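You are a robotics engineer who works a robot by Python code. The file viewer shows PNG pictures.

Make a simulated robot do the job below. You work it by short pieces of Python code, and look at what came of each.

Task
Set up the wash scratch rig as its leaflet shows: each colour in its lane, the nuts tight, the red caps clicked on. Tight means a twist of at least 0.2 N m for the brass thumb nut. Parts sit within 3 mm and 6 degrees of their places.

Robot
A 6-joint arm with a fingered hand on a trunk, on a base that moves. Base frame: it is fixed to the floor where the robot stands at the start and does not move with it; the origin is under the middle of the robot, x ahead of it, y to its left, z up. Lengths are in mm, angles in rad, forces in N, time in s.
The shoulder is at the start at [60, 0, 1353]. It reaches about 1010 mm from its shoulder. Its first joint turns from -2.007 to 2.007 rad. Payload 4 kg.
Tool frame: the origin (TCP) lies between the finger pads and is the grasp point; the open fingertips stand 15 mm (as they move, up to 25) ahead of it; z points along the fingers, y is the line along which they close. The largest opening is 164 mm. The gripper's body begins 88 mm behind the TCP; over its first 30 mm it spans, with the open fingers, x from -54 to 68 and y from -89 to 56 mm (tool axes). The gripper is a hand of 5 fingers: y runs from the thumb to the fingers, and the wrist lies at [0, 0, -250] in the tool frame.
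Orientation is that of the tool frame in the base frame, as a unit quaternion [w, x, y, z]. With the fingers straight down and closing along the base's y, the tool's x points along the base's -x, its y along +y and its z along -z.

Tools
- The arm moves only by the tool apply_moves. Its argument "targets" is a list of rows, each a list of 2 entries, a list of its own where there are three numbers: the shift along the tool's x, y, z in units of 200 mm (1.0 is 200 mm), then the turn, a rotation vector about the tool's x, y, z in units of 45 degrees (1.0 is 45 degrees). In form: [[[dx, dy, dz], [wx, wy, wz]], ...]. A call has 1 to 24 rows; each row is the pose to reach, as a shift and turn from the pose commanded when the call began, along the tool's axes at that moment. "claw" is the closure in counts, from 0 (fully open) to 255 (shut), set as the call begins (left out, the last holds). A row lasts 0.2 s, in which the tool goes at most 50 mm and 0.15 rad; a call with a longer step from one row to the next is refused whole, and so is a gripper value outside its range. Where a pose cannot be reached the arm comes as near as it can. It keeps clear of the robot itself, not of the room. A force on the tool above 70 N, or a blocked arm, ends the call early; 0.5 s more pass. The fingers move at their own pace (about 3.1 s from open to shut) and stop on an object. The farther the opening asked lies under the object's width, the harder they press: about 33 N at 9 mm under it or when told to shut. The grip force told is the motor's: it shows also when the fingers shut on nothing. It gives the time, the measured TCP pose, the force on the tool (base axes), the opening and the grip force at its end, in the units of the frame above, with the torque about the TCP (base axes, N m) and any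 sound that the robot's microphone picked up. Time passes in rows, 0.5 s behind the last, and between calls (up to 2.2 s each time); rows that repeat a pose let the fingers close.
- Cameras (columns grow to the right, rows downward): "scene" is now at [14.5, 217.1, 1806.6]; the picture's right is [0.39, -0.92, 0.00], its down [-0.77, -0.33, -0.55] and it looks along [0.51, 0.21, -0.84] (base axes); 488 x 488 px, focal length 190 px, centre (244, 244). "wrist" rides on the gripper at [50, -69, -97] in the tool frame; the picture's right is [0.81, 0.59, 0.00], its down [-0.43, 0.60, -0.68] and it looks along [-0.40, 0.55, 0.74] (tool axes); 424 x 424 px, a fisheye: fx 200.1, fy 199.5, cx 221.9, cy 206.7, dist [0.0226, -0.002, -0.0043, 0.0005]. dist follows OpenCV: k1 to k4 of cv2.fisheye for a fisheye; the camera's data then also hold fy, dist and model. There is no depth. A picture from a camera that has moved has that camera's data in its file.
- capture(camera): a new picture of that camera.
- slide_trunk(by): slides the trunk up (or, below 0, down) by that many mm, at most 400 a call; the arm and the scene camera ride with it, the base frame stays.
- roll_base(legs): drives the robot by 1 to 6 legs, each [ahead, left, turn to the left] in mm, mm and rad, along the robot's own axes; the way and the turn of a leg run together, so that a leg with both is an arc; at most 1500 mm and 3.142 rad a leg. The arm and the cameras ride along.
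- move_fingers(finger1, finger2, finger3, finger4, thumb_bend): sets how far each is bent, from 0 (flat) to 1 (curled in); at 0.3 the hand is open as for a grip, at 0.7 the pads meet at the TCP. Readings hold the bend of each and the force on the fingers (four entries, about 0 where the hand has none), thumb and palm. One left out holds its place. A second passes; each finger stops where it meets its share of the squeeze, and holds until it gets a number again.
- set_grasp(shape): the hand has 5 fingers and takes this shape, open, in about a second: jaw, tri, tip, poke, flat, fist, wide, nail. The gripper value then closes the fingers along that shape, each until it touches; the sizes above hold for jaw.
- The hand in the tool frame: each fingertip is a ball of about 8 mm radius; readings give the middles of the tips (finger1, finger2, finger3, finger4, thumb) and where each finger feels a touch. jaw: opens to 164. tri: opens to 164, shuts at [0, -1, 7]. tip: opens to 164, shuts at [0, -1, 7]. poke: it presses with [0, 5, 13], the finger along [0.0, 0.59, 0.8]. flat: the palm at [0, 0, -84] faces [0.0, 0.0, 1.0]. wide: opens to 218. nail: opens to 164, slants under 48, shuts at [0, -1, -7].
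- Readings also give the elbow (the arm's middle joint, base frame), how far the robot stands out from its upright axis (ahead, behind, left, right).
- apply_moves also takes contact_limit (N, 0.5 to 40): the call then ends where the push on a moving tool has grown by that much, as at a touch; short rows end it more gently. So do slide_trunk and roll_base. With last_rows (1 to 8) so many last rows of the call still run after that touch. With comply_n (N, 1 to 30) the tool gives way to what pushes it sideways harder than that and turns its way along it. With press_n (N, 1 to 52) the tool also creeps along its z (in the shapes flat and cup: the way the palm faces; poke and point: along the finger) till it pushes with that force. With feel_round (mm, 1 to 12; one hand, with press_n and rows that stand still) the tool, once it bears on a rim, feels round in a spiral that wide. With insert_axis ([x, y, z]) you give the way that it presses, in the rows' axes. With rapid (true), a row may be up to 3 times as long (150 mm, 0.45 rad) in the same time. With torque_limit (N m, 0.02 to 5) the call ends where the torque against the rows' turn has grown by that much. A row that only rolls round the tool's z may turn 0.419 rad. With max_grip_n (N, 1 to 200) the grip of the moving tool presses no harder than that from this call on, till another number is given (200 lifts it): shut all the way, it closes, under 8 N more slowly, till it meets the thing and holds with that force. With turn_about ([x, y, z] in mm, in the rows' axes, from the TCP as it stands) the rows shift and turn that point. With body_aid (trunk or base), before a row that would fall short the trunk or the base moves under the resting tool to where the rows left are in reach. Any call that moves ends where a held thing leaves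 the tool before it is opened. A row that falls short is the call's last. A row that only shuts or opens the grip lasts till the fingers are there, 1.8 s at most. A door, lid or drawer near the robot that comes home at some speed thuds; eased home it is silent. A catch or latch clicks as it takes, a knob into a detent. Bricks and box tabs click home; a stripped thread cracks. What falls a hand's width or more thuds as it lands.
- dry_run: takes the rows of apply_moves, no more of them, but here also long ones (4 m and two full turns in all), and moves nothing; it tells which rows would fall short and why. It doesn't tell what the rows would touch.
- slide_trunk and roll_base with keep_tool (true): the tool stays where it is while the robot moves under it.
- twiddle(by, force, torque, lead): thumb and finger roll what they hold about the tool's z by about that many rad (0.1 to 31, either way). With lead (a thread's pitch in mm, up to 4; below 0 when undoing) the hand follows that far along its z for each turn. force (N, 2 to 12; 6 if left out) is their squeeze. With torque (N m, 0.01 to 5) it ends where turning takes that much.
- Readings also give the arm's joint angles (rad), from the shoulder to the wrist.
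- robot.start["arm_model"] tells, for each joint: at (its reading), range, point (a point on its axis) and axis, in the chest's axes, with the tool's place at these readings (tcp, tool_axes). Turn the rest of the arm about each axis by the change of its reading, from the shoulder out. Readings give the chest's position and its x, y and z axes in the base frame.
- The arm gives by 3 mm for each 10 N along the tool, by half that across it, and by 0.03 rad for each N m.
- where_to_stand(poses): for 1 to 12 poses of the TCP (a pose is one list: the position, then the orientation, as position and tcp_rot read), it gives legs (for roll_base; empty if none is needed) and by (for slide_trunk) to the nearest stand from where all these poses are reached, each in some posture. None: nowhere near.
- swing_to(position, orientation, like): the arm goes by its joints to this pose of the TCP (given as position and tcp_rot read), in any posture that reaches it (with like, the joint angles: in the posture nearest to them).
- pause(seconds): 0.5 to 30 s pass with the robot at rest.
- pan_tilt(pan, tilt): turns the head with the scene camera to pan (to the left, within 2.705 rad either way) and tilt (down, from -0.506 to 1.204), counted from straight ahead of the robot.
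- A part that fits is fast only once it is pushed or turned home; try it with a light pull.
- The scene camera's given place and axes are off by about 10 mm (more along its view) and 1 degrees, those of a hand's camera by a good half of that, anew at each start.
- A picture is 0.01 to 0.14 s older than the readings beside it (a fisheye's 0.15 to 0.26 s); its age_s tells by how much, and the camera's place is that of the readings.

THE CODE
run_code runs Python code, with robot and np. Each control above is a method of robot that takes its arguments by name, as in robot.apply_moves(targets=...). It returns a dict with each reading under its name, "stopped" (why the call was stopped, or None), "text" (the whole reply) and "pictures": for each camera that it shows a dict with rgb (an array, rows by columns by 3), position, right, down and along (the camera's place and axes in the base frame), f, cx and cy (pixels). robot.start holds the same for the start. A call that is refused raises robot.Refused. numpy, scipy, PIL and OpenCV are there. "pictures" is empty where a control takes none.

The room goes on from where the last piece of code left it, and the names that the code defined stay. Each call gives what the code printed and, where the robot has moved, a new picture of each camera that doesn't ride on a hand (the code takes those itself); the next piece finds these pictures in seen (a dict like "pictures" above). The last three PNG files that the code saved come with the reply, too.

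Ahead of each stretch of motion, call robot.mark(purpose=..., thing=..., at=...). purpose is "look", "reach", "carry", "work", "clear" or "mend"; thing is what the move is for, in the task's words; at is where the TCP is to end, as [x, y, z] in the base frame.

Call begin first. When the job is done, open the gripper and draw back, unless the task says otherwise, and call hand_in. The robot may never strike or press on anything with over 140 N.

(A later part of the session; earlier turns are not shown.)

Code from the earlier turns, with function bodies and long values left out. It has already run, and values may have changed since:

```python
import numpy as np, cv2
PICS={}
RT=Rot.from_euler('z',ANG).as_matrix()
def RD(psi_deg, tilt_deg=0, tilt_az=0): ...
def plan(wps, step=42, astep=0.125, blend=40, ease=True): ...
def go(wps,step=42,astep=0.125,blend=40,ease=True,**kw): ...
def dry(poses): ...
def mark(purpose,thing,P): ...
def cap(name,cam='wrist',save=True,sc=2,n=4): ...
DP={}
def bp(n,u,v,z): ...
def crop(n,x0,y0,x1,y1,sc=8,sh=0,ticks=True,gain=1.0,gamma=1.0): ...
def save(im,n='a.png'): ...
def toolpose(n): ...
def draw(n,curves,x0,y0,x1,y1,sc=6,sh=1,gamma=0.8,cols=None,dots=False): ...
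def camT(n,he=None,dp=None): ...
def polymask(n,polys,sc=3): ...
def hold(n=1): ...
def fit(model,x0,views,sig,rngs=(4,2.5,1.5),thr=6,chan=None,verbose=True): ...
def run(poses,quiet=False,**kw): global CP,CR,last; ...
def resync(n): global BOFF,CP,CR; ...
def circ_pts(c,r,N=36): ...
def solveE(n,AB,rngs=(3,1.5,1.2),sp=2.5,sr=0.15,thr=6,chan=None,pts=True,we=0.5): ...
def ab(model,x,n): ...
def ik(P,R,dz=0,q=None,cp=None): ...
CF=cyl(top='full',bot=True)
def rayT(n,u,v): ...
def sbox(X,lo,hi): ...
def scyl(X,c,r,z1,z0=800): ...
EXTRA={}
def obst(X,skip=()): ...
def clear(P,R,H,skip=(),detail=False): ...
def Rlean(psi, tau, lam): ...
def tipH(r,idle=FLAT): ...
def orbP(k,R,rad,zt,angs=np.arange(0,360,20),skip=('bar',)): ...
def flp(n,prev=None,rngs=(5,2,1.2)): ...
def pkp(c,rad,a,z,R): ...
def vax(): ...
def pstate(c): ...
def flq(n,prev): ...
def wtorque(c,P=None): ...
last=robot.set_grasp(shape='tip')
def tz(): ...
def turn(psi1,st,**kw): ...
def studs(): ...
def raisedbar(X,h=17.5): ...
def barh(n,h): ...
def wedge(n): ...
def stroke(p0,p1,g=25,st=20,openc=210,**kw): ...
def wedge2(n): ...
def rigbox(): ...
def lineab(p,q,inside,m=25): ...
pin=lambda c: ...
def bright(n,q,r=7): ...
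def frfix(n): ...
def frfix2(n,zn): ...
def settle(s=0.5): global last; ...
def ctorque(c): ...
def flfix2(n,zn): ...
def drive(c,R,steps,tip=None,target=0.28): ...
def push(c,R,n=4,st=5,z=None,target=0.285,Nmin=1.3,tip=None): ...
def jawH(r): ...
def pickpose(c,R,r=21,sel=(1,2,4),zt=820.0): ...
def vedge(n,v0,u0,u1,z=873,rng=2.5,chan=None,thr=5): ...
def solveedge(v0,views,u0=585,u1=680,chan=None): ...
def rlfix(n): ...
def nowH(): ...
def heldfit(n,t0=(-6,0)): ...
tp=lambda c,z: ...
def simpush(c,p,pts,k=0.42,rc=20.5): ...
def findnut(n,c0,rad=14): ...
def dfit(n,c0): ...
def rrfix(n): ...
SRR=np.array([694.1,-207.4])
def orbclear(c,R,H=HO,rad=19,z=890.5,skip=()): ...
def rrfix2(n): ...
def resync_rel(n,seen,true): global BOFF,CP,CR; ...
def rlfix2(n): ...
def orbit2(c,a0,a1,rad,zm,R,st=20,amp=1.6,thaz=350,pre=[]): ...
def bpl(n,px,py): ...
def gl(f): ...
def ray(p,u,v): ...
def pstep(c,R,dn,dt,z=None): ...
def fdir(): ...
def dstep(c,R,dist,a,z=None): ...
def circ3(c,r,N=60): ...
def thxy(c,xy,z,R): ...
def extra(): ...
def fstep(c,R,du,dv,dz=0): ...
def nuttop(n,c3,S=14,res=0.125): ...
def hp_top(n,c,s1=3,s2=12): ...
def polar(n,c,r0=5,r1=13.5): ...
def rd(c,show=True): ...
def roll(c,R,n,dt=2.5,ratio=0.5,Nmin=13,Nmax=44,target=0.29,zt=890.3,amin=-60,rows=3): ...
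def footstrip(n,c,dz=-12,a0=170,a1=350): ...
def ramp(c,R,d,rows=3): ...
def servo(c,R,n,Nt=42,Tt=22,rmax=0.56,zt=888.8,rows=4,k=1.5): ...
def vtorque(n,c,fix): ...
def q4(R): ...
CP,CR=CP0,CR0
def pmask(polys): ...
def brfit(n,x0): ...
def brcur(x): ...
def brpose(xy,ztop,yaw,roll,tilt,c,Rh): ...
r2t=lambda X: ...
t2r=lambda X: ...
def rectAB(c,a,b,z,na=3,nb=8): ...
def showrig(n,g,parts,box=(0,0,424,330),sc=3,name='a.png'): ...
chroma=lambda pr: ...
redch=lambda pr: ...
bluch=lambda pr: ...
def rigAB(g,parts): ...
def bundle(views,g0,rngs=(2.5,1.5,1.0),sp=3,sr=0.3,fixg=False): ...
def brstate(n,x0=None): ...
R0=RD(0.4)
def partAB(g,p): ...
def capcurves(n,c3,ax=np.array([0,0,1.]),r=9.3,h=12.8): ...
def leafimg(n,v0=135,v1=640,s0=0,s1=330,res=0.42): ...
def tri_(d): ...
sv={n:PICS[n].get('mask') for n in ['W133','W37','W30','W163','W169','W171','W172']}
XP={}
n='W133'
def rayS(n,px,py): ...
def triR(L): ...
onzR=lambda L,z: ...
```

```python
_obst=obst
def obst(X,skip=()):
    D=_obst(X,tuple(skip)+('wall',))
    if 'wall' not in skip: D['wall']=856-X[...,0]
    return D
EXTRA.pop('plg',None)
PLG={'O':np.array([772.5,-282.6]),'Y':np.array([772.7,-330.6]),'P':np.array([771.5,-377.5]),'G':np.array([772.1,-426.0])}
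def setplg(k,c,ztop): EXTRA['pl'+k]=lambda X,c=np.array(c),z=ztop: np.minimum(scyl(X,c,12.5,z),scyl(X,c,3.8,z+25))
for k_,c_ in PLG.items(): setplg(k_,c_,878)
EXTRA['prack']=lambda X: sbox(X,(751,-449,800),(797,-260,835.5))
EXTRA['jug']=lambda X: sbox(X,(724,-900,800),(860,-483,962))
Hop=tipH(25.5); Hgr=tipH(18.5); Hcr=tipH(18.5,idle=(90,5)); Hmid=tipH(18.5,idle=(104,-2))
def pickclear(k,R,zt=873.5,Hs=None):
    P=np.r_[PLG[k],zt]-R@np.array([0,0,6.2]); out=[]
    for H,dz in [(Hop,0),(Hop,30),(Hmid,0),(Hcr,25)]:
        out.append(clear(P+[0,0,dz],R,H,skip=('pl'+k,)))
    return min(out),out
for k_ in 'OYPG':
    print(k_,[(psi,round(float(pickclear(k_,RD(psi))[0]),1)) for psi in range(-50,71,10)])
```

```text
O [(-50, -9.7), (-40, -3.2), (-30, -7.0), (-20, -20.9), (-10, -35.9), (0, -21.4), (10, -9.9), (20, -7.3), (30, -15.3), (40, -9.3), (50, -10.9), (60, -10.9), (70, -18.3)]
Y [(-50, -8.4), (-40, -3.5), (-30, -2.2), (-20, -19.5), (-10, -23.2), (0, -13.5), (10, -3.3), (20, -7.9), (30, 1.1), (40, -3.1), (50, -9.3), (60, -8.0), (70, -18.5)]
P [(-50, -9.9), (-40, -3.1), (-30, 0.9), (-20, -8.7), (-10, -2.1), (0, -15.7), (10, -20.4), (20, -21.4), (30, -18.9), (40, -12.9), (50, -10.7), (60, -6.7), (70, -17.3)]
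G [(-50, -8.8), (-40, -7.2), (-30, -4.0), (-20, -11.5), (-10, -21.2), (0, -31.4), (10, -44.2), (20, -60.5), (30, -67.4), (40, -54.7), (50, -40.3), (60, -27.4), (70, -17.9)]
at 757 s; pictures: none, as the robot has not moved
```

```python
import time
def pclear(k,R,gone,zt=873.5):
    P=np.r_[PLG[k],zt]-R@np.array([0,0,6.2]); sk=('pl'+k,'leaf','panel','w1','w2','w3','w4','tab','rack','nutFL','nutRL','capL')+tuple('pl'+g for g in gone); m=99
    for H,dz in [(Hop,0),(Hmid,0),(Hop,25),(Hcr,25)]:
        m=min(m,clear(P+[0,0,dz],R,H,skip=sk))
        if m<0: break
    return m
def psearch(k,gone,taus=(0,6,12,18,24),top=6):
    res=[]
    for tau in taus:
        for lam in ([0] if tau==0 else range(60,331,30)):
            for psi in range(-60,91,10):
                res.append((pclear(k,Rlean(psi,tau,lam),gone),psi,tau,lam))
    for tau in taus:
        b=sorted([r for r in res if r[2]==tau],reverse=True)[:3]; print(' ',k,'gone',gone,[(round(float(r[0]),1),)+r[1:] for r in b])
t0=time.time(); psearch('Y',''); print(time.time()-t0)
psearch('O','Y'); psearch('O','YP'); psearch('P','Y'); psearch('P','YO'); psearch('G','YOP')
```

```text
Y gone  [(1.1, 30, 0, 0), (-1.9, 20, 0, 0), (-2.2, -30, 0, 0)]
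  Y gone  [(2.1, 30, 6, 330), (2.0, 30, 6, 300), (1.7, 30, 6, 210)]
  Y gone  [(1.8, 40, 12, 270), (1.6, -40, 12, 90), (1.4, 30, 12, 180)]
  Y gone  [(4.3, 40, 18, 270), (2.5, -40, 18, 90), (1.3, 40, 18, 240)]
  Y gone  [(6.5, 40, 24, 270), (3.7, 40, 24, 240), (3.1, 50, 24, 270)]
1.8495934009552002
  O gone Y [(5.7, -40, 0, 0), (1.8, -50, 0, 0), (-4.0, 20, 0, 0)]
  O gone Y [(10.1, -40, 6, 300), (8.4, -40, 6, 270), (6.7, -50, 6, 270)]
  O gone Y [(11.9, -50, 12, 270), (10.1, -50, 12, 240), (9.5, -40, 12, 270)]
  O gone Y [(14.7, -50, 18, 240), (12.3, -50, 18, 270), (10.1, -40, 18, 270)]
  O gone Y [(12.3, -50, 24, 240), (12.3, 50, 24, 270), (10.8, -40, 24, 270)]
  O gone YP [(5.7, -40, 0, 0), (1.8, -50, 0, 0), (-4.0, 20, 0, 0)]
  O gone YP [(10.1, -40, 6, 300), (8.4, -40, 6, 270), (6.7, -50, 6, 270)]
  O gone YP [(11.9, -50, 12, 270), (10.1, -50, 12, 240), (9.5, -40, 12, 270)]
  O gone YP [(14.7, -50, 18, 240), (12.3, -50, 18, 270), (10.1, -40, 18, 270)]
  O gone YP [(19.1, -50, 24, 240), (12.3, 50, 24, 270), (12.3, -50, 24, 270)]
  P gone Y [(0.9, -30, 0, 0), (-0.7, -10, 0, 0), (-2.0, -20, 0, 0)]
  P gone Y [(1.2, -30, 6, 180), (0.5, -30, 6, 60), (0.5, -30, 6, 150)]
  P gone Y [(2.3, 50, 12, 90), (2.0, 60, 12, 180), (2.0, 60, 12, 150)]
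  P gone Y [(6.7, 50, 18, 90), (6.1, 50, 18, 120), (6.1, 60, 18, 150)]
  P gone Y [(11.4, 50, 24, 120), (9.1, 50, 24, 90), (7.8, 60, 24, 150)]
  P gone YO [(6.5, -20, 0, 0), (0.9, -30, 0, 0), (-0.7, -10, 0, 0)]
  P gone YO [(8.0, -20, 6, 90), (7.8, -20, 6, 120), (7.7, -20, 6, 60)]
  P gone YO [(9.4, -20, 12, 90), (9.2, -20, 12, 120), (8.2, -20, 12, 150)]
  P gone YO [(10.2, -20, 18, 120), (9.3, -20, 18, 150), (6.9, -30, 18, 120)]
  P gone YO [(12.1, 50, 24, 90), (11.4, 50, 24, 120), (10.3, -20, 24, 150)]
  G gone YOP [(-4.0, -30, 0, 0), (-7.2, -40, 0, 0), (-8.6, -60, 0, 0)]
  G gone YOP [(0.9, -30, 6, 90), (0.3, -30, 6, 120), (0.1, -30, 6, 60)]
  G gone YOP [(6.3, -30, 12, 90), (5.0, -30, 12, 120), (3.2, -40, 12, 90)]
  G gone YOP [(10.2, -30, 18, 120), (9.1, -40, 18, 90), (7.7, -50, 18, 90)]
  G gone YOP [(12.7, -50, 24, 90), (12.4, -40, 24, 120), (10.6, -50, 24, 120)]
at 757 s; pictures: none, as the robot has not moved
```

```python
print('housing rear-right top',[t2r(bp(n_,*p,929.)) for n_,p in [('W171',(277,263.5)),('W171',(262,268.5)),('W163',(176,285.5))]])
print([t2r(bp('W171',*p,820.)) for p in [(257,234)]])
Hop=tipH(24.5)
def fine(k,gone,taus,psis,lams):
    res=[(pclear(k,Rlean(psi,tau,lam),gone),psi,tau,lam) for tau in taus for lam in ([0] if tau==0 else lams) for psi in psis]
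    for tau in taus:
        b=sorted([r for r in res if r[2]==tau],reverse=True)[:3]; print(' ',k,'gone',gone,[(round(float(r[0]),1),)+r[1:] for r in b])
for k_,g_ in [('O',''),('Y',''),('P',''),('O','Y'),('Y','O'),('P','YO'),('G','YOP')]:
    fine(k_,g_,(0,5,10,14),range(-46,47,3),range(0,360,30))
```

```text
housing rear-right top [array([ 101.11, -159.92,  929.  ]), array([ 100.46, -176.1 ,  929.  ]), array([  99.96, -174.69,  929.  ])]
[array([ 175.72, -209.44,  820.  ])]
  O gone  [(-1.8, -34, 0, 0), (-1.9, -37, 0, 0), (-2.4, 17, 0, 0)]
  O gone  [(0.2, -34, 5, 30), (0.2, -37, 5, 90), (-0.1, -37, 5, 60)]
  O gone  [(1.7, -37, 10, 60), (1.2, -40, 10, 90), (0.9, -40, 10, 60)]
  O gone  [(3.4, 41, 14, 270), (2.8, 44, 14, 270), (1.3, 38, 14, 270)]
  Y gone  [(1.4, 29, 0, 0), (0.4, 32, 0, 0), (-0.4, -31, 0, 0)]
  Y gone  [(2.3, 32, 5, 270), (2.3, 26, 5, 60), (2.2, 32, 5, 240)]
  Y gone  [(4.0, 32, 10, 270), (3.5, 32, 10, 300), (3.4, 32, 10, 240)]
  Y gone  [(4.7, 35, 14, 270), (3.9, 38, 14, 270), (3.7, -37, 14, 90)]
  P gone  [(0.8, -31, 0, 0), (-0.6, -34, 0, 0), (-0.7, -10, 0, 0)]
  P gone  [(2.2, -31, 5, 60), (2.0, -31, 5, 150), (1.8, -31, 5, 90)]
  P gone  [(3.7, -34, 10, 90), (3.3, -34, 10, 120), (2.8, -34, 10, 60)]
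  P gone  [(4.9, -34, 14, 90), (4.3, -37, 14, 90), (3.8, -34, 14, 120)]
  O gone Y [(7.0, -43, 0, 0), (5.7, -40, 0, 0), (4.9, -46, 0, 0)]
  O gone Y [(11.0, -43, 5, 270), (10.5, -43, 5, 300), (9.6, -40, 5, 300)]
  O gone Y [(13.6, -43, 10, 270), (13.2, -46, 10, 270), (11.9, -46, 10, 240)]
  O gone Y [(16.8, -46, 14, 270), (13.9, -43, 14, 270), (13.2, -46, 14, 240)]
  Y gone O [(15.3, 38, 0, 0), (13.7, 41, 0, 0), (12.0, 44, 0, 0)]
  Y gone O [(15.6, 38, 5, 90), (15.6, 38, 5, 120), (15.6, 38, 5, 150)]
  Y gone O [(17.3, 35, 10, 90), (16.3, 35, 10, 120), (16.0, 38, 10, 90)]
  Y gone O [(17.4, 35, 14, 90), (16.4, 35, 14, 120), (16.2, 38, 14, 90)]
  P gone YO [(9.0, -16, 0, 0), (7.3, -19, 0, 0), (5.5, -22, 0, 0)]
  P gone YO [(10.0, -16, 5, 90), (9.9, -16, 5, 120), (9.9, -16, 5, 60)]
  P gone YO [(11.0, -16, 10, 90), (10.9, -16, 10, 120), (10.2, -16, 10, 150)]
  P gone YO [(11.9, -16, 14, 90), (11.8, -16, 14, 120), (10.7, -16, 14, 150)]
  G gone YOP [(-2.5, -28, 0, 0), (-3.8, -31, 0, 0), (-4.8, -34, 0, 0)]
  G gone YOP [(1.5, -28, 5, 90), (1.0, -28, 5, 120), (0.3, -31, 5, 90)]
  G gone YOP [(4.8, -28, 10, 120), (4.7, -31, 10, 90), (4.4, -28, 10, 90)]
  G gone YOP [(8.4, -31, 14, 90), (8.1, -28, 14, 120), (7.4, -34, 14, 90)]
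at 757 s; pictures: none, as the robot has not moved
```

```python
RY=Rlean(32,11,270); ZT=871.5
def pk(k,R,zt): return np.r_[PLG[k],zt]-R@np.array([0,0,6.2])
PY=pk('Y',RY,ZT)
for dz in (0,10,20,30,45,60): print(dz,round(float(clear(PY+[0,0,dz],RY,Hop,skip=('plY',))),1),clear(PY+[0,0,dz],RY,Hop,skip=('plY',),detail=True))
D_=obst(PY+Hop[0]@RY.T,('plY',)); print({k:(round(float((v-Hop[1]).min()),1),int(Hop[2][(v-Hop[1]).argmin()])) for k,v in D_.items() if (v-Hop[1]).min()<15})
wps=[(CP+[2,-10,35],R0),(np.array([755,-305,990.]),RY),(PY+[0,0,85],RY),(PY+[0,0,52],RY)]
ps=plan(wps,step=45,blend=25)
print([round(float(clear(P_,R_,Hop)),1) for P_,R_ in ps]); dry(ps+[(PY,RY)])
print(ik(pk('G',Rlean(-31,14,90),ZT),Rlean(-31,14,90)))
```

```text
0 3.7 {}
10 7.9 {}
20 9.8 {}
30 13.7 {}
45 18.3 {}
60 18.3 {}
{'plO': (3.7, 5), 'plG': (7.8, 10)}
[23.7, 46.1, 54.2, 54.7, 50.5, 45.7, 43.5, 43.9, 44.6, 49.8, 38.0, 21.4, 18.3, 18.3]
every row is in reach
fingertips at the last pose, as now bent (base frame): [[728.0, 124.0, 890.0], [828.0, 116.0, 867.0], [838.0, 110.0, 864.0], [906.0, 34.0, 856.0], [829.0, 104.0, 867.0]]
(array([ 0.49,  1.06,  0.  ,  1.24, -0.32,  0.75,  0.29]), 0.0)
at 757 s; pictures: scene
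```

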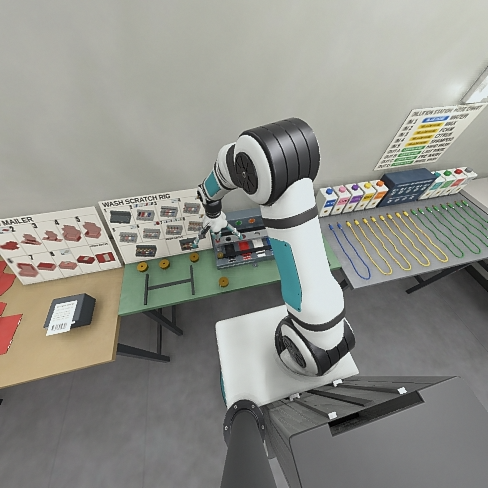

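```python
mark('reach','yellow plunger',PY)
run(ps,claw=203); settle()
n='W178'; cap(n,sc=2); print(last['fingertips'])
```

```text
t 761.2  pos [ 769.85 -332.11  928.  ] err [-2.85 -0.32 -1.59] rerr [ 0.37 -0.17 -0.24] F [ 0.74  0.26 -0.3 ] Tq [-0.02  0.02 -0.02] w 32.8 gf 0.0
[[113.5, -36.5, -10.6], [14.0, 20.7, 7.0], [-15.0, 20.3, 6.9], [-108.9, -34.5, -8.7], [0.1, -24.3, 6.3]]
at 762 s; pictures: scene, W178.png
```

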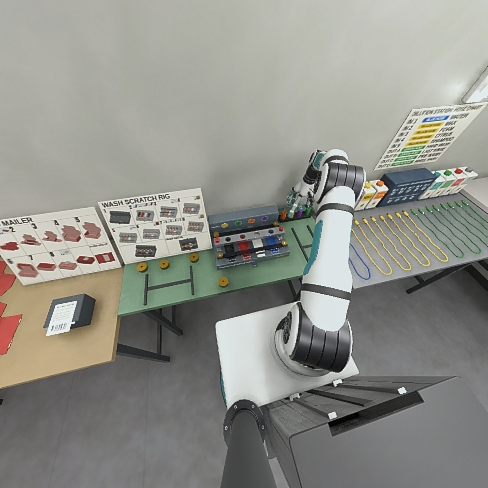

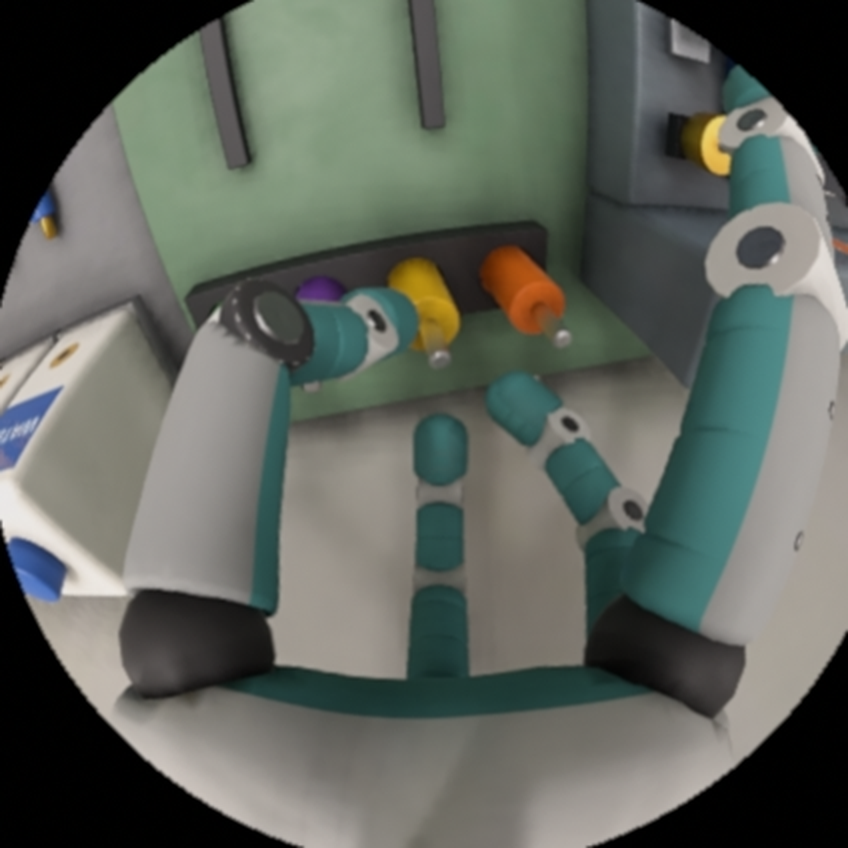

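```python
P203=[[(115,848),(120,600),(128,570),(195,350),(225,295),(262,275),(300,298),(340,300),(380,285),(415,295),(422,325),(392,357),(335,385),(295,392),(280,620),(275,670),(410,675),(412,430),(440,410),(470,430),(470,672),(585,672),(575,540),(530,460),(487,418),(485,388),(512,368),(548,380),(590,425),(648,505),(712,310),(703,260),(728,210),(718,130),(722,85),(740,62),(810,130),(848,330),(848,848)]]
n='W178'; polymask(n,P203,sc=2); HM203=PICS[n]['mask']; DP[n]=np.zeros(6)
print(toolpose(n)[0])
xy_=fit(CF,[772.7,-330.6,878,12.5,42.5],[n],[3,3,0,0.5,2],rngs=(4,2,1.2))
xo_=fit(CF,[772.5,-282.6,878,12.5,42.5],[n],[3,3,0,0.5,2],rngs=(4,2,1.2))
def plcur(x): return [circ3(x[:3],x[3]),circ3(x[:3]-[0,0,x[4]],x[3]),circ3(x[:3]+[0,0,25],3.8)]
rk=[751.5,797,-448,-261,835.5]
rkcur=lambda rk:[np.array([[rk[0]+(rk[1]-rk[0])*a,rk[2]+(rk[3]-rk[2])*b,rk[4]] for a,b in zip(np.r_[np.linspace(0,1,20),np.ones(20),np.linspace(1,0,20),np.zeros(20)],np.r_[np.zeros(20),np.linspace(0,1,20),np.ones(20),np.linspace(1,0,20)])])]
save(draw(n,plcur(xy_)+plcur(xo_)+rkcur(rk)+[circ3(np.r_[SRR,892.7],12.65)],80,40,380,220,sc=4,gamma=0.7),'a.png')
```

```text
[ 769.94 -332.34  928.54]
x [ 773.02 -327.88  878.     13.22   44.49] sd [0.12 0.11 0.   0.1  0.53] [('W178', 139, 0.16)]
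x [ 773.   -279.59  878.     13.21   44.87] sd [0.09 0.08 0.   0.06 0.36] [('W178', 205, 0.19)]
at 762 s; pictures: a.png
```

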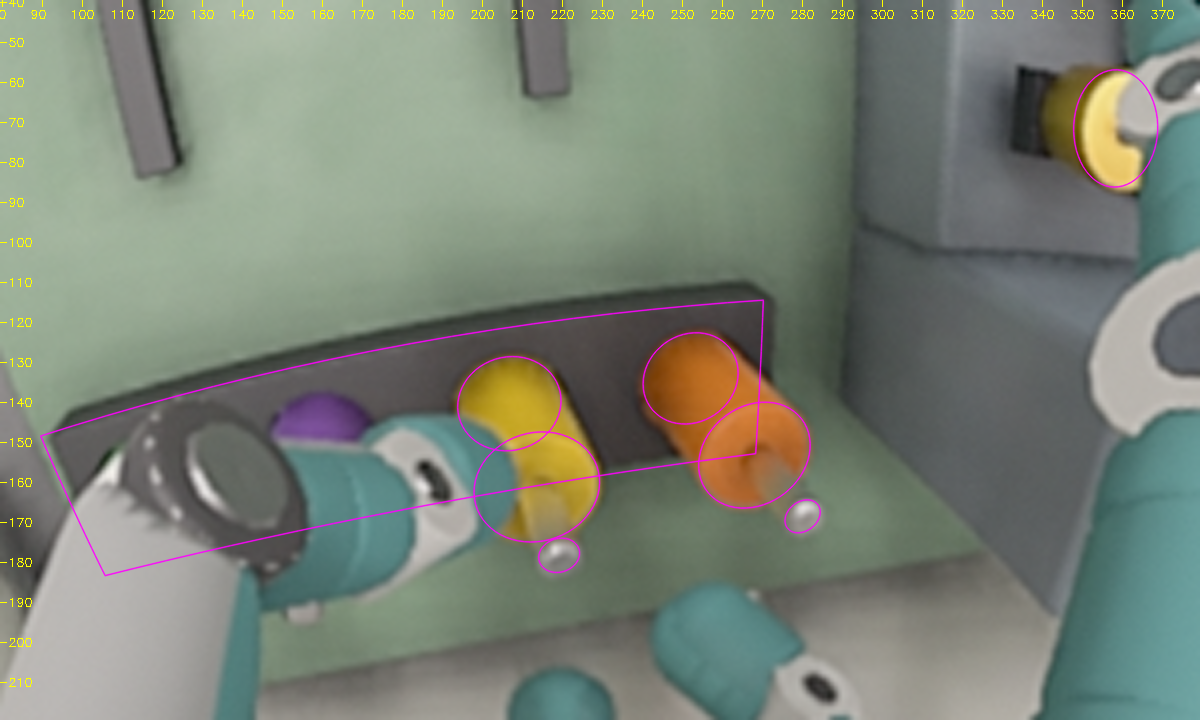

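```python
solveE(n,[circ_pts(np.r_[SRR,892.7],12.65,48)],rngs=(3,1.5,1.2),sp=1.5,sr=0.15)
print('O pin',tri_({'W178':(280.3,168.3),'W133':(86,175.3),'W171':(236,274.3),'W172':(234.6,261.3),'W30':(398.3,290.5)}))
print('Y pin',tri_({'W178':(219.3,178),'W133':(41.8,141.8),'W163':(155,291.5)}))
for k_,x0_ in (('Y',xy_),('O',xo_)):
    for zt in (878,881,884):
        x=fit(CF,np.r_[x0_[:2],zt,13,44],[n],[3,3,0,0.5,2],rngs=(3,1.5,1.2),verbose=False); print(k_,x)
print('table foot',[bp(n,*p,820.) for p in [(96,142.5),(266,110)]],'top',[bp(n,*p,835.5) for p in [(92,149),(273,114.5)]])
print('jug',[onzR(rayT(n,*p),820.) for p in [(69,148)]],[np.round(onzR(rayT(n,*p),z_)) for p in [(8,238),(62,292)] for z_ in (945,955)])
```

```text
W178 TCP [ 769.92 -333.7   927.39] rot [ 0.37 -0.21 -0.17] off [-2.78 -1.92 -2.2 ] sd [0.37 1.03 1.08] edges 19 0.04 {}
O pin (array([ 771.57, -282.24,  902.88]), [0.7, 0.9, 0.5, 0.1, 0.4])
Y pin (array([ 771.39, -329.88,  903.42]), [0.4, 0.9, 0.8])
Y [ 772.38 -329.42  878.     13.16   44.15]
Y [ 770.62 -329.74  881.     12.88   43.28]
Y [ 768.93 -330.06  884.     12.65   42.44]
O [ 772.31 -281.49  878.     13.11   44.61]
O [ 770.55 -282.8   881.     12.83   43.74]
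O [ 771.35 -282.26  884.     13.06   48.12]
table foot [array([ 751.97, -447.28,  820.  ]), array([ 750.72, -261.45,  820.  ])] top [array([ 752.46, -446.5 ,  835.5 ]), array([ 751.21, -260.  ,  835.5 ])]
jug [array([ 747.79, -482.77,  820.  ])] [array([ 752., -490.,  945.]), array([ 744., -470.,  955.]), array([ 833., -498.,  945.]), array([ 814., -478.,  955.])]
at 762 s; pictures: none, as the robot has not moved
```

```python
resync(n)
PLG['Y']=np.array([771.4,-329.7]); PLG['O']=np.array([771.4,-282.2]); ZT=873.0
def setplg(k,c,ztop): EXTRA['pl'+k]=lambda X,c=np.array(c),z=ztop: np.minimum(scyl(X,c,13,z),scyl(X,c,3.8,z+24))
for k_,c_ in PLG.items(): setplg(k_,c_,879.5)
PY=pk('Y',RY,ZT)
go([(PY+[0,0,40],RY),(PY+[0,0,21],RY)],step=12,blend=5); settle()
n='W179'; cap(n,sc=2,save=False); PICS[n]['mask']=HM203; DP[n]=DP['W178'].copy()
def cylAB(x,n): return ab(CF,np.array(x,float),n)
solveE(n,[circ_pts(np.r_[SRR,892.7],12.65,48),cylAB(np.r_[PLG['O'],879.5,12.95,44],n),cylAB(np.r_[PLG['Y'],879.5,12.95,44],n)],rngs=(4,2,1.2),sp=2,sr=0.15)
xy_=fit(CF,np.r_[PLG['Y'],879.5,12.95,44],[n],[3,3,0,0.5,2],rngs=(3,1.5,1.2))
print('tips centre - plunger',toolpose(n)[0]+toolpose(n)[1]@np.array([0,0,6.2])-xy_[:3])
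save(draw(n,plcur(xy_)+plcur(np.r_[PLG['O'],879.5,12.95,44])+[circ3(np.r_[SRR,892.7],12.65)],120,60,400,260,sc=4,gamma=0.7),'a.png')
```

```text
resync [ 769.92 -333.7   927.39] BOFF [-0.16  1.65  0.31]
t 763.2  pos [ 772.81 -330.84  899.2 ] err [ 1.41  0.04 -0.89] rerr [ 0.04 -0.01 -0.2 ] F [ 0.29 -0.29  0.7 ] Tq [ 0.01 -0.02 -0.01] w 32.8 gf 0.1
W179 TCP [ 772.43 -331.97  899.38] rot [ 0.09  0.   -0.3 ] off [ 1.03 -1.08 -0.71] sd [0.18 0.09 0.2 ] edges 332 0.17 {}
x [ 771.62 -329.65  879.5    12.91   44.87] sd [0.1  0.08 0.   0.06 0.41] [('W179', 134, 0.08)]
tips centre - plunger [ 0.82 -1.13 13.79]
at 764 s; pictures: scene, a.png
```

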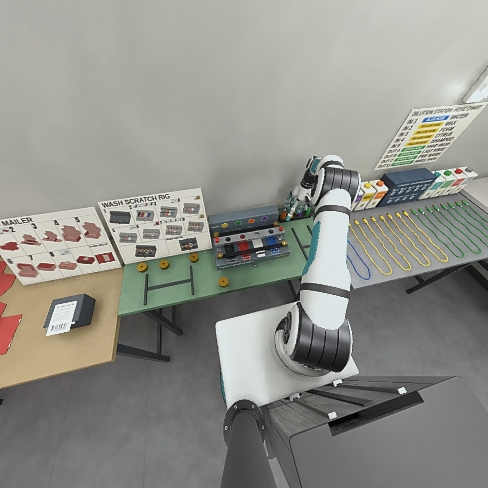

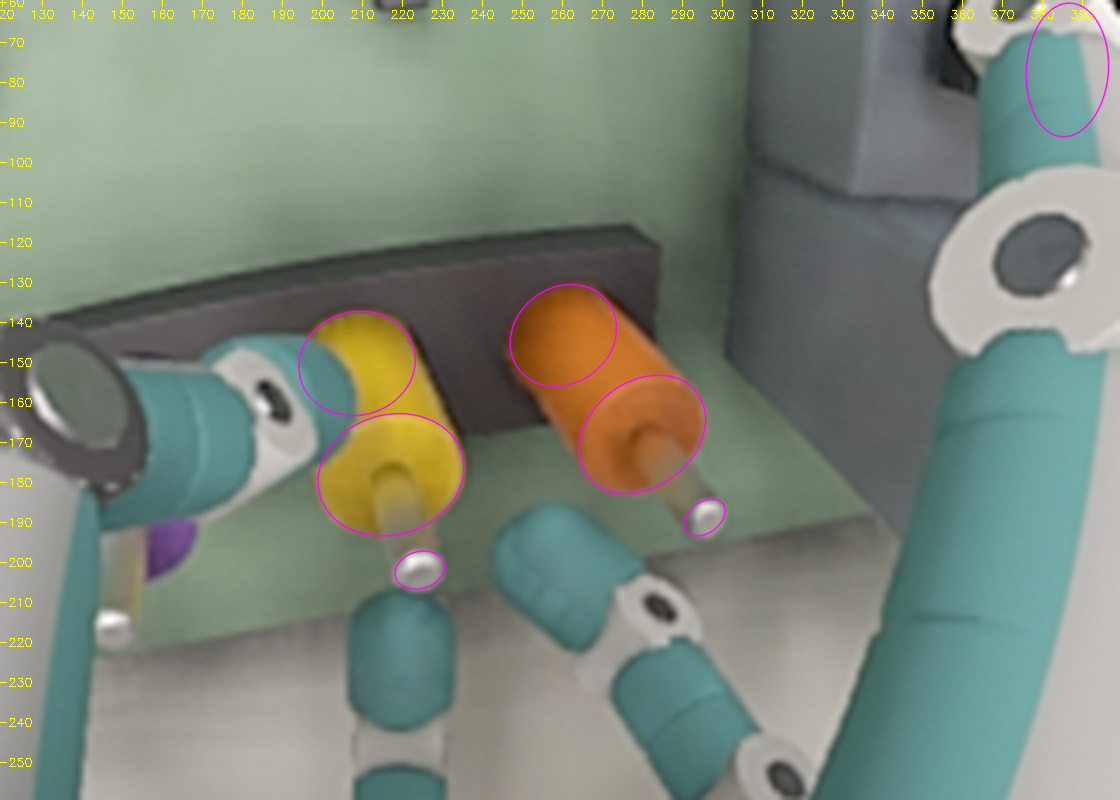

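```python
resync_rel(n,xy_[:3],np.r_[PLG['Y'],879.5])
run([(PY+[0,0,dz],RY) for dz in (17,12,7,3,0)],contact_limit=3)
if not last['stopped']:
    run(hold(4),claw=255,max_grip_n=14); print(last['fingertips'],last['finger forces'])
    n='W180'; cap(n,sc=2); DP[n]=DP['W179'].copy()
```

```text
resync [ 772.21 -332.02  899.38] [0.69 0.55 0.02]
t 765.0  pos [ 772.21 -327.93  878.  ] err [ 0.81  2.96 -1.09] rerr [-0.05  0.18  0.3 ] F [ 0.17 -0.1  -0.1 ] Tq [-0.02 -0.03 -0.01] w 32.8 gf 0.1
t 766.7  pos [ 772.25 -328.06  878.3 ] err [ 0.85  2.82 -0.79] rerr [-0.13  0.26  0.3 ] F [ 0.21 -0.24 -0.9 ] Tq [ 0.02 -0.03  0.01] w 20.8 gf 10.1
   ['mean force: [0.06, -0.05, 0.05]', 'touch: [-, [5.4, 10.1, 5.7], [-10.0, 11.0, 5.3], -, [-0.6, -12.2, 7.0]]']
[[98.6, -32.0, -0.2], [9.8, 13.9, 6.7], [-12.0, 15.9, 5.5], [-99.6, -32.3, -0.1], [0.0, -17.5, 6.2]] [0.0, 4.8, 6.3, 0.0, 9.5, 0.0]
at 767 s; pictures: scene, W180.png
```

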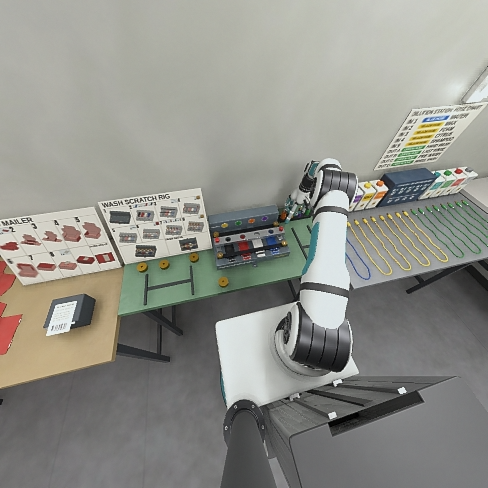

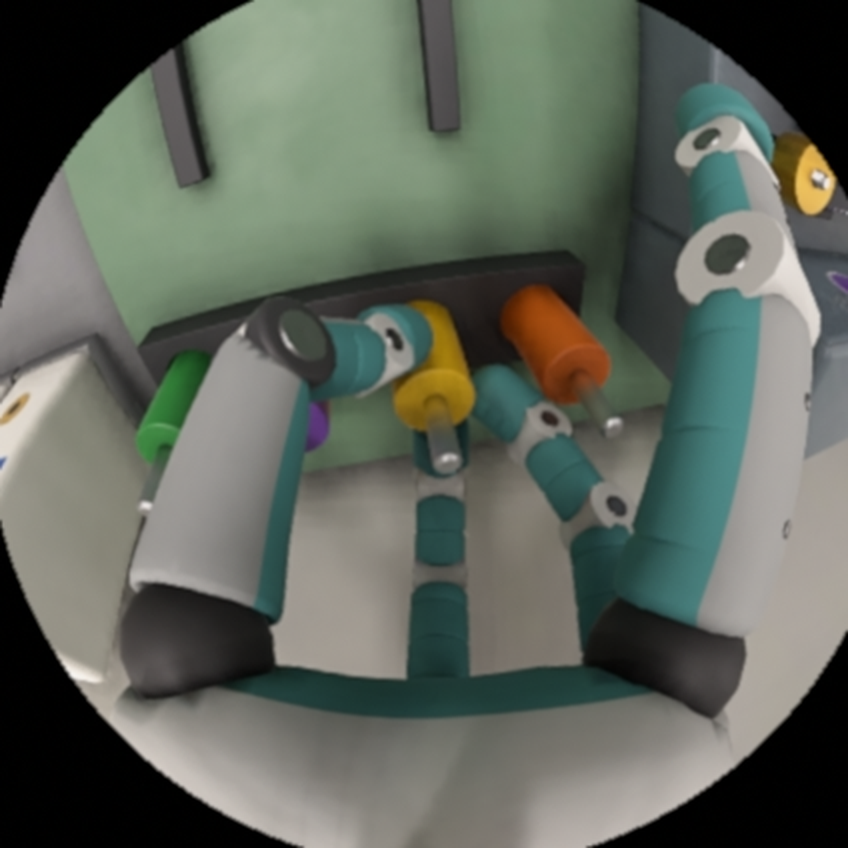

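```python
EXTRA.pop('plY')
mark('carry','yellow plunger',CP+[0,0,30])
P0=CP.copy()
run([(P0+[0,0,d],RY) for d in (2,6,11,16,21,26,30)],contact_limit=7); settle()
print(last['mean force'],last['fingertips'])
n='W181'; cap(n,sc=2); DP[n]=DP['W179'].copy()
```

```text
t 768.7  pos [ 772.04 -327.82  907.8 ] err [ 0.64  3.06 -1.29] rerr [-0.13  0.1   0.29] F [ 0.19  0.12 -0.1 ] Tq [ 0.   -0.04 -0.01] w 21.2 gf 9.8
   ['touch: [-, [6.2, 9.4, 5.0], [-9.7, 10.9, 6.2], -, [-0.7, -12.7, 7.1]]']
[0.12, -0.05, -0.12] [[90.3, -29.2, 5.5], [10.4, 12.8, 5.5], [-12.0, 15.9, 5.5], [-98.9, -32.0, -0.9], [0.0, -17.5, 6.2]]
at 769 s; pictures: scene, W181.png
```

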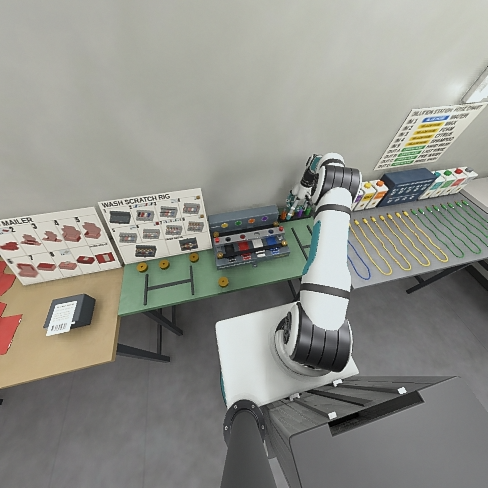

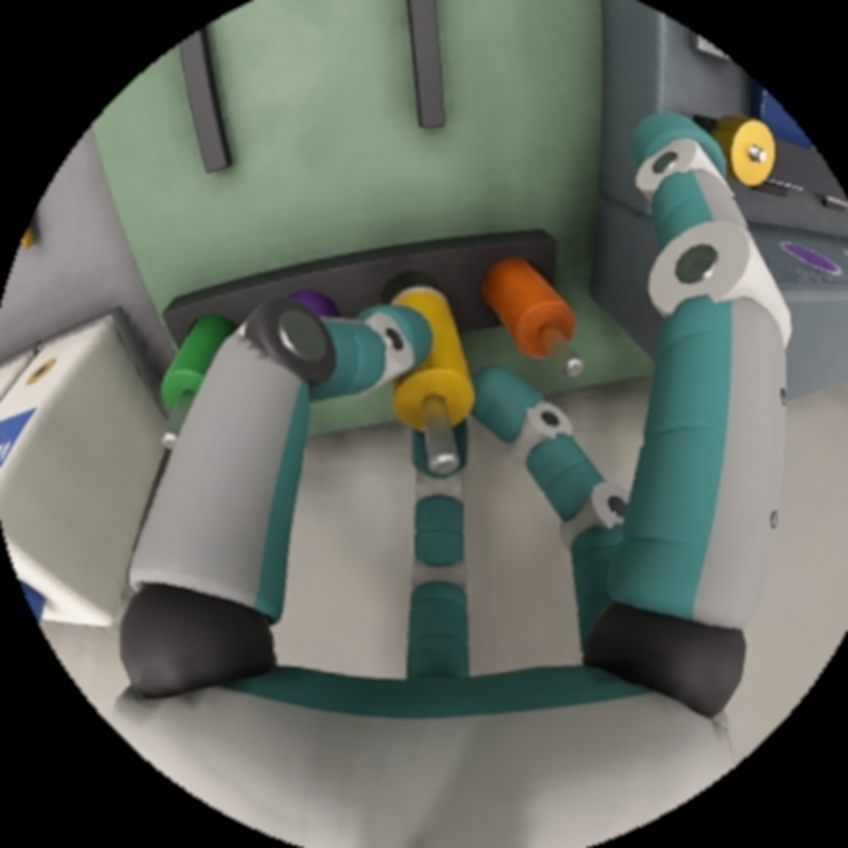

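```python
PPL=[[(115,848),(120,600),(135,570),(240,330),(265,298),(305,298),(335,320),(362,316),(385,302),(420,308),(434,335),(425,362),(395,378),(378,392),(312,405),(285,620),(275,670),(410,675),(412,436),(470,436),(470,672),(585,672),(565,530),(510,450),(476,412),(474,375),(495,362),(525,378),(570,420),(630,500),(655,330),(645,270),(668,220),(632,175),(632,130),(660,110),(715,125),(760,230),(795,330),(790,480),(770,640),(848,640),(848,848)]]
for n in ['W180','W181']: polymask(n,PPL,sc=2)
MPL=PICS['W181']['mask']
for n in ['W180','W181']:
    solveE(n,[circ_pts(np.r_[SRR,892.7],12.65,48),cylAB(np.r_[PLG['O'],879.5,12.95,44.5],n),cylAB(np.r_[PLG['G'],879.5,12.95,44.5],n)],rngs=(4,2,1.2),sp=2,sr=0.15)
ims=[]
for n in ['W180','W181']:
    ims.append(crop(n,185,128,250,245,sc=9,gamma=0.8))
save(np.concatenate(ims,1),'a.png')
```

```text
W180 TCP [ 770.63 -329.11  879.96] rot [-0.23  0.12  0.09] off [-0.77  1.77  0.87] sd [0.08 0.11 0.1 ] edges 303 0.25 {}
W181 TCP [ 771.29 -329.17  908.75] rot [-0.39  0.    0.08] off [-0.11  1.71 -0.33] sd [0.1  0.12 0.11] edges 346 0.2 {}
at 769 s; pictures: a.png
```

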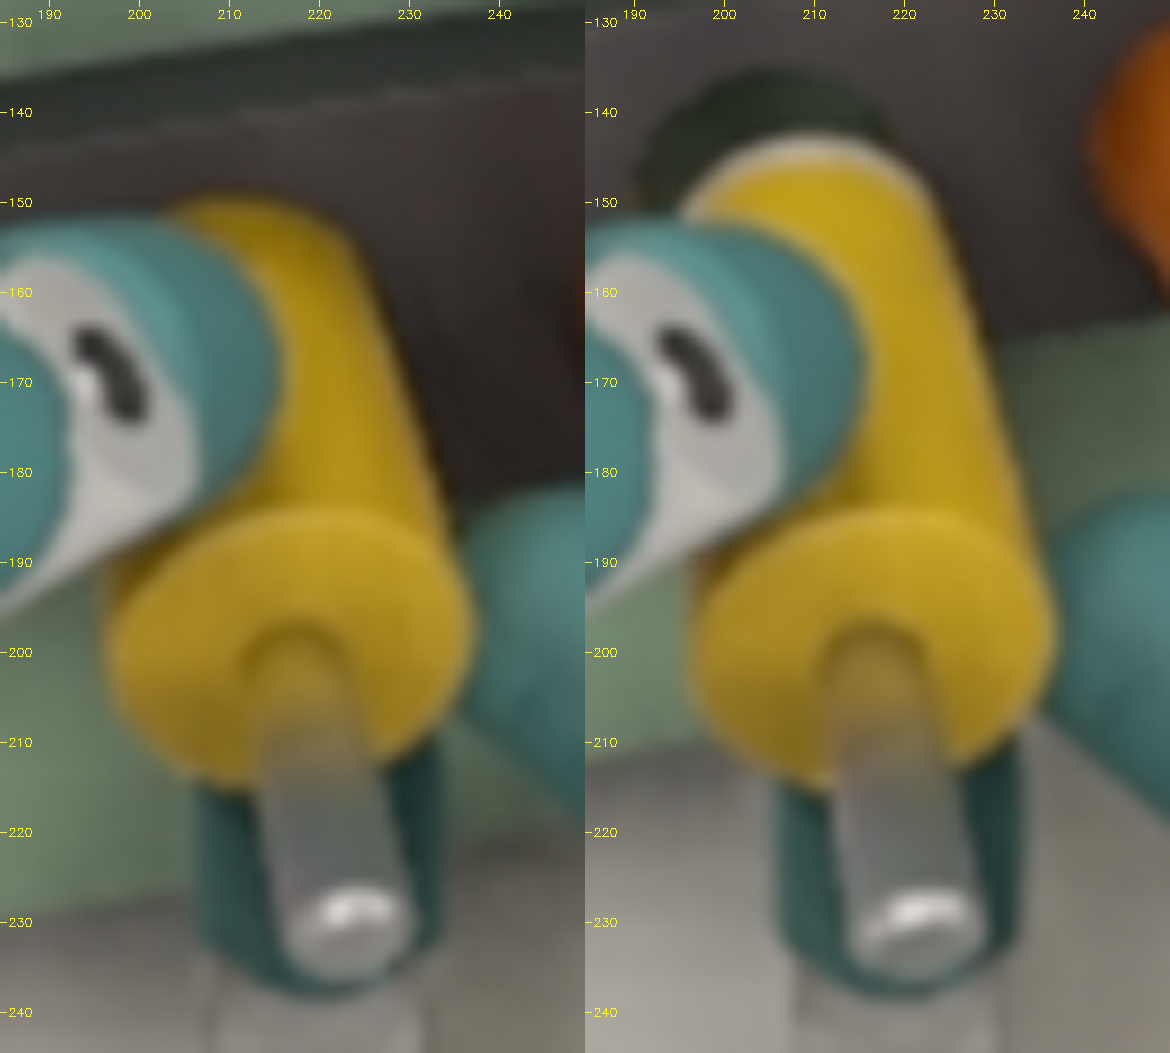

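```python
def axis_of(x): a=np.array([np.tan(np.radians(x[3])),np.tan(np.radians(x[4])),1.0]); return a/np.linalg.norm(a)
def plparts(x,o,pad=True,pin=True):
    T=np.array(x[:3]); ax=axis_of(x); r,Lb,Lt,rp,Lp=x[5:10]
    d=o-T; e1=d-(d@ax)*ax; D=np.linalg.norm(e1); e1/=D; e2=np.cross(ax,e1); A=[];B=[]
    f=lambda rr,a,h: T+h*ax+rr*(np.cos(a)*e1+np.sin(a)*e2)
    def arc(rr,h,a0,a1,N):
        for a in np.linspace(a0,a1,N): A.append(f(rr,a,h)); B.append(f(rr,a+0.03,h))
    def side(rr,h0,h1,N):
        a0=np.arccos(rr/D)
        for s_ in (-1,1):
            for h in np.linspace(h0,h1,N): A.append(f(rr,s_*a0,h)); B.append(f(rr,s_*a0,h+0.3))
    arc(r,0,-2.55,2.55,44); side(r,-Lb+2,-2,20); arc(r,-Lb,-1.25,1.25,16)
    if pad: arc(r,-Lt,-1.2,1.2,16)
    if pin: side(rp,7,Lp-2,8); arc(rp,Lp,np.pi-1.1,np.pi+1.1,7); arc(rp,0,-1,1,6)
    return np.array(A),np.array(B)
def mkpl(pad=True,pin=True):
    def m(x,n,sel):
        A,B=plparts(x,camT(n)[0],pad,pin)
        if sel is None: return np.arange(len(A))
        return A[sel],B[sel]
    return m
def showpl(n,x,box=(185,128,250,245),sc=9,pad=True,extra=[]):
    A,B=plparts(x,camT(n)[0],pad); return draw(n,[np.array([a,a+(b-a)/np.linalg.norm(b-a)*0.8]) for a,b in zip(A,B)]+extra,*box,sc=sc,gamma=0.8)
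x180=fit(mkpl(False),np.r_[PLG['Y'],879.5,0,0,12.95,44.3,58,3.9,23.5],['W180'],[2,2,0,0.7,0.7,0.3,1,0,0.4,1.5],rngs=(3,1.5,1.2),thr=4)
def pl2held(n,x):
    P,R=toolpose(n)[:2]; return R.T@(x[:3]-P),R.T@axis_of(x)
def held2pl(n,c,a,geo):
    P,R=toolpose(n)[:2]; A=R@a; return np.r_[P+R@c,np.degrees(np.arctan2(A[0],A[2])),np.degrees(np.arctan2(A[1],A[2])),geo]
c_,a_=pl2held('W180',x180)
x181=fit(mkpl(),held2pl('W181',c_,a_,np.r_[x180[5],53,59,x180[8:]]),['W181'],[1,1,0.5,2,2,0,3,3,0,0],rngs=(3,1.5,1.2),thr=4)
save(np.concatenate([showpl('W180',x180,pad=False),showpl('W181',x181)],1),'a.png')
```

```text
x [ 772.52 -330.38  879.5     0.69   -1.36   13.08   44.62   58.      3.77
   23.5 ] sd [0.13 0.09 0.   0.47 0.31 0.08 0.72 0.   0.15 1.5 ] [('W180', 73, 0.1)]
x [ 773.16 -330.8   908.18    1.27   -2.45   13.08   56.3    56.46    3.77
   23.5 ] sd [0.32 0.09 0.37 0.65 0.22 0.   1.38 1.4  0.   0.  ] [('W181', 87, 0.09)]
at 769 s; pictures: a.png
```

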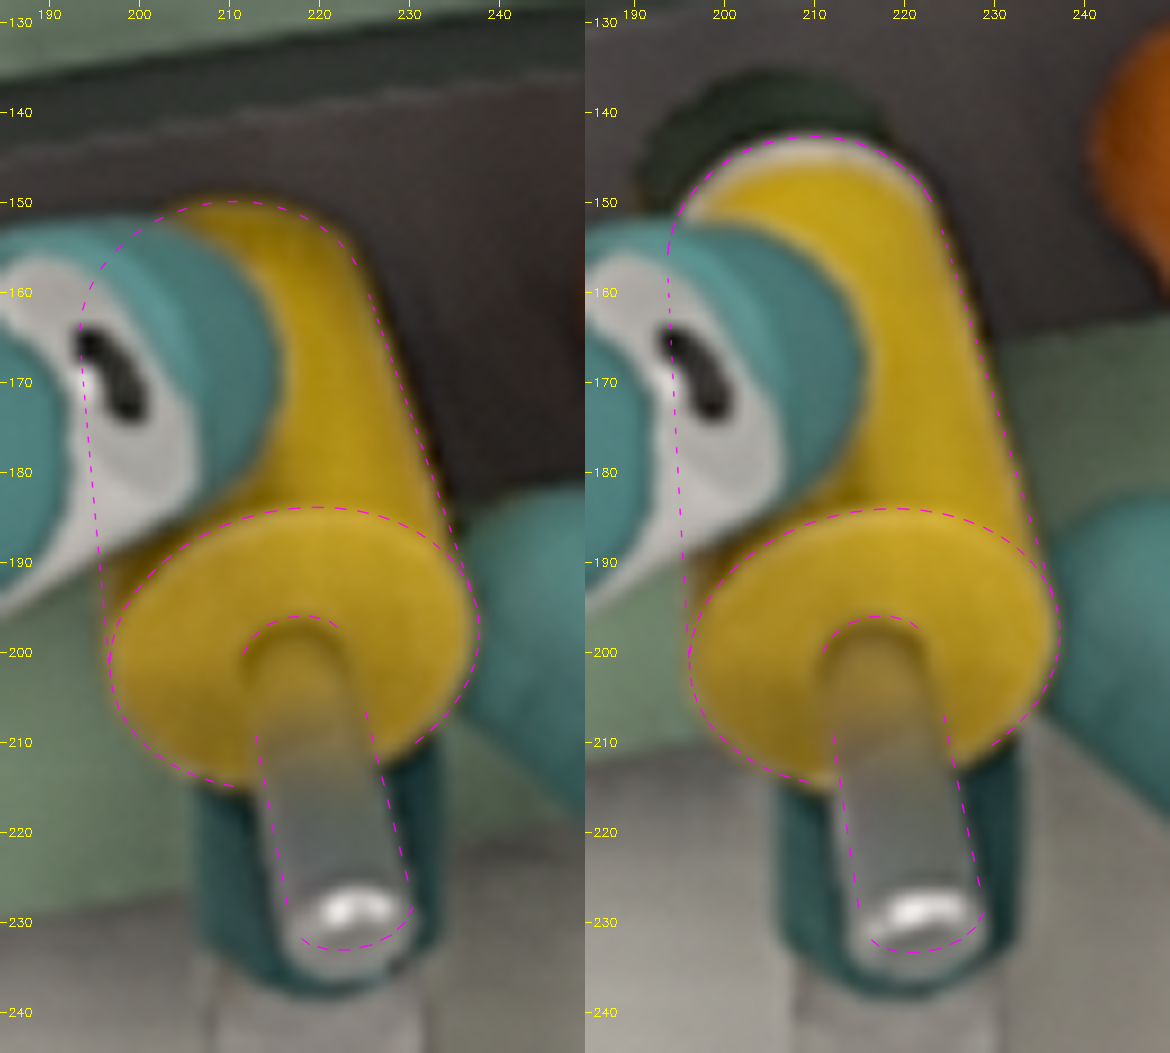

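```python
for n,k_ in [('W179','Y'),('W179','O'),('W180','O'),('W181','O')]:
    x=fit(mkpl(False),np.r_[PLG[k_],879.5,0,0,13,44.3,58,3.9,26],[n],[2,2,0,0.3,0.3,0.3,1,0,0.4,1.5],rngs=(2,1.5,1.2),thr=4)
x180=fit(mkpl(False),np.r_[x180[:9],26.2],['W180'],[2,2,0,1,1,0,0.3,0,0.2,0.5],rngs=(2,1.5,1.2),thr=4)
c_,a_=pl2held('W180',x180)
x181=fit(mkpl(),held2pl('W181',c_,a_,np.r_[x180[5],52.5,58.5,x180[8:]]),['W181'],[1,1,0.3,2,2,0,3,3,0,0],rngs=(1.5,1.2),thr=4)
save(np.concatenate([showpl('W180',x180,pad=False),showpl('W181',x181)],1),'a.png')
```

```text
x [ 771.68 -329.76  879.5     0.13   -0.19   12.94   44.65   58.      3.96
   25.23] sd [0.15 0.08 0.   0.26 0.2  0.08 0.63 0.   0.13 0.47] [('W179', 86, 0.08)]
x [ 771.38 -282.23  879.5     0.04    0.04   12.95   43.67   58.      3.94
   25.6 ] sd [0.13 0.11 0.   0.24 0.22 0.07 0.54 0.   0.13 0.35] [('W179', 121, 0.21)]
x [ 771.49 -282.27  879.5     0.07    0.09   13.09   43.98   58.      3.78
   25.92] sd [0.15 0.11 0.   0.24 0.21 0.08 0.5  0.   0.13 0.27] [('W180', 107, 0.19)]
x [ 771.36 -282.28  879.5    -0.03    0.16   12.95   44.32   58.      3.9
   25.33] sd [0.14 0.12 0.   0.24 0.22 0.08 0.57 0.   0.13 0.37] [('W181', 120, 0.2)]
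x [ 772.55 -330.43  879.5     0.76   -1.56   13.08   44.61   58.      3.8
   26.2 ] sd [0.11 0.09 0.   0.38 0.28 0.   0.29 0.   0.13 0.5 ] [('W180', 72, 0.16)]
x [ 773.2  -330.81  908.2     0.84   -2.61   13.08   51.63   57.32    3.8
   26.2 ] sd [0.24 0.09 0.26 0.67 0.24 0.   1.25 1.44 0.   0.  ] [('W181', 83, 0.07)]
at 769 s; pictures: a.png
```

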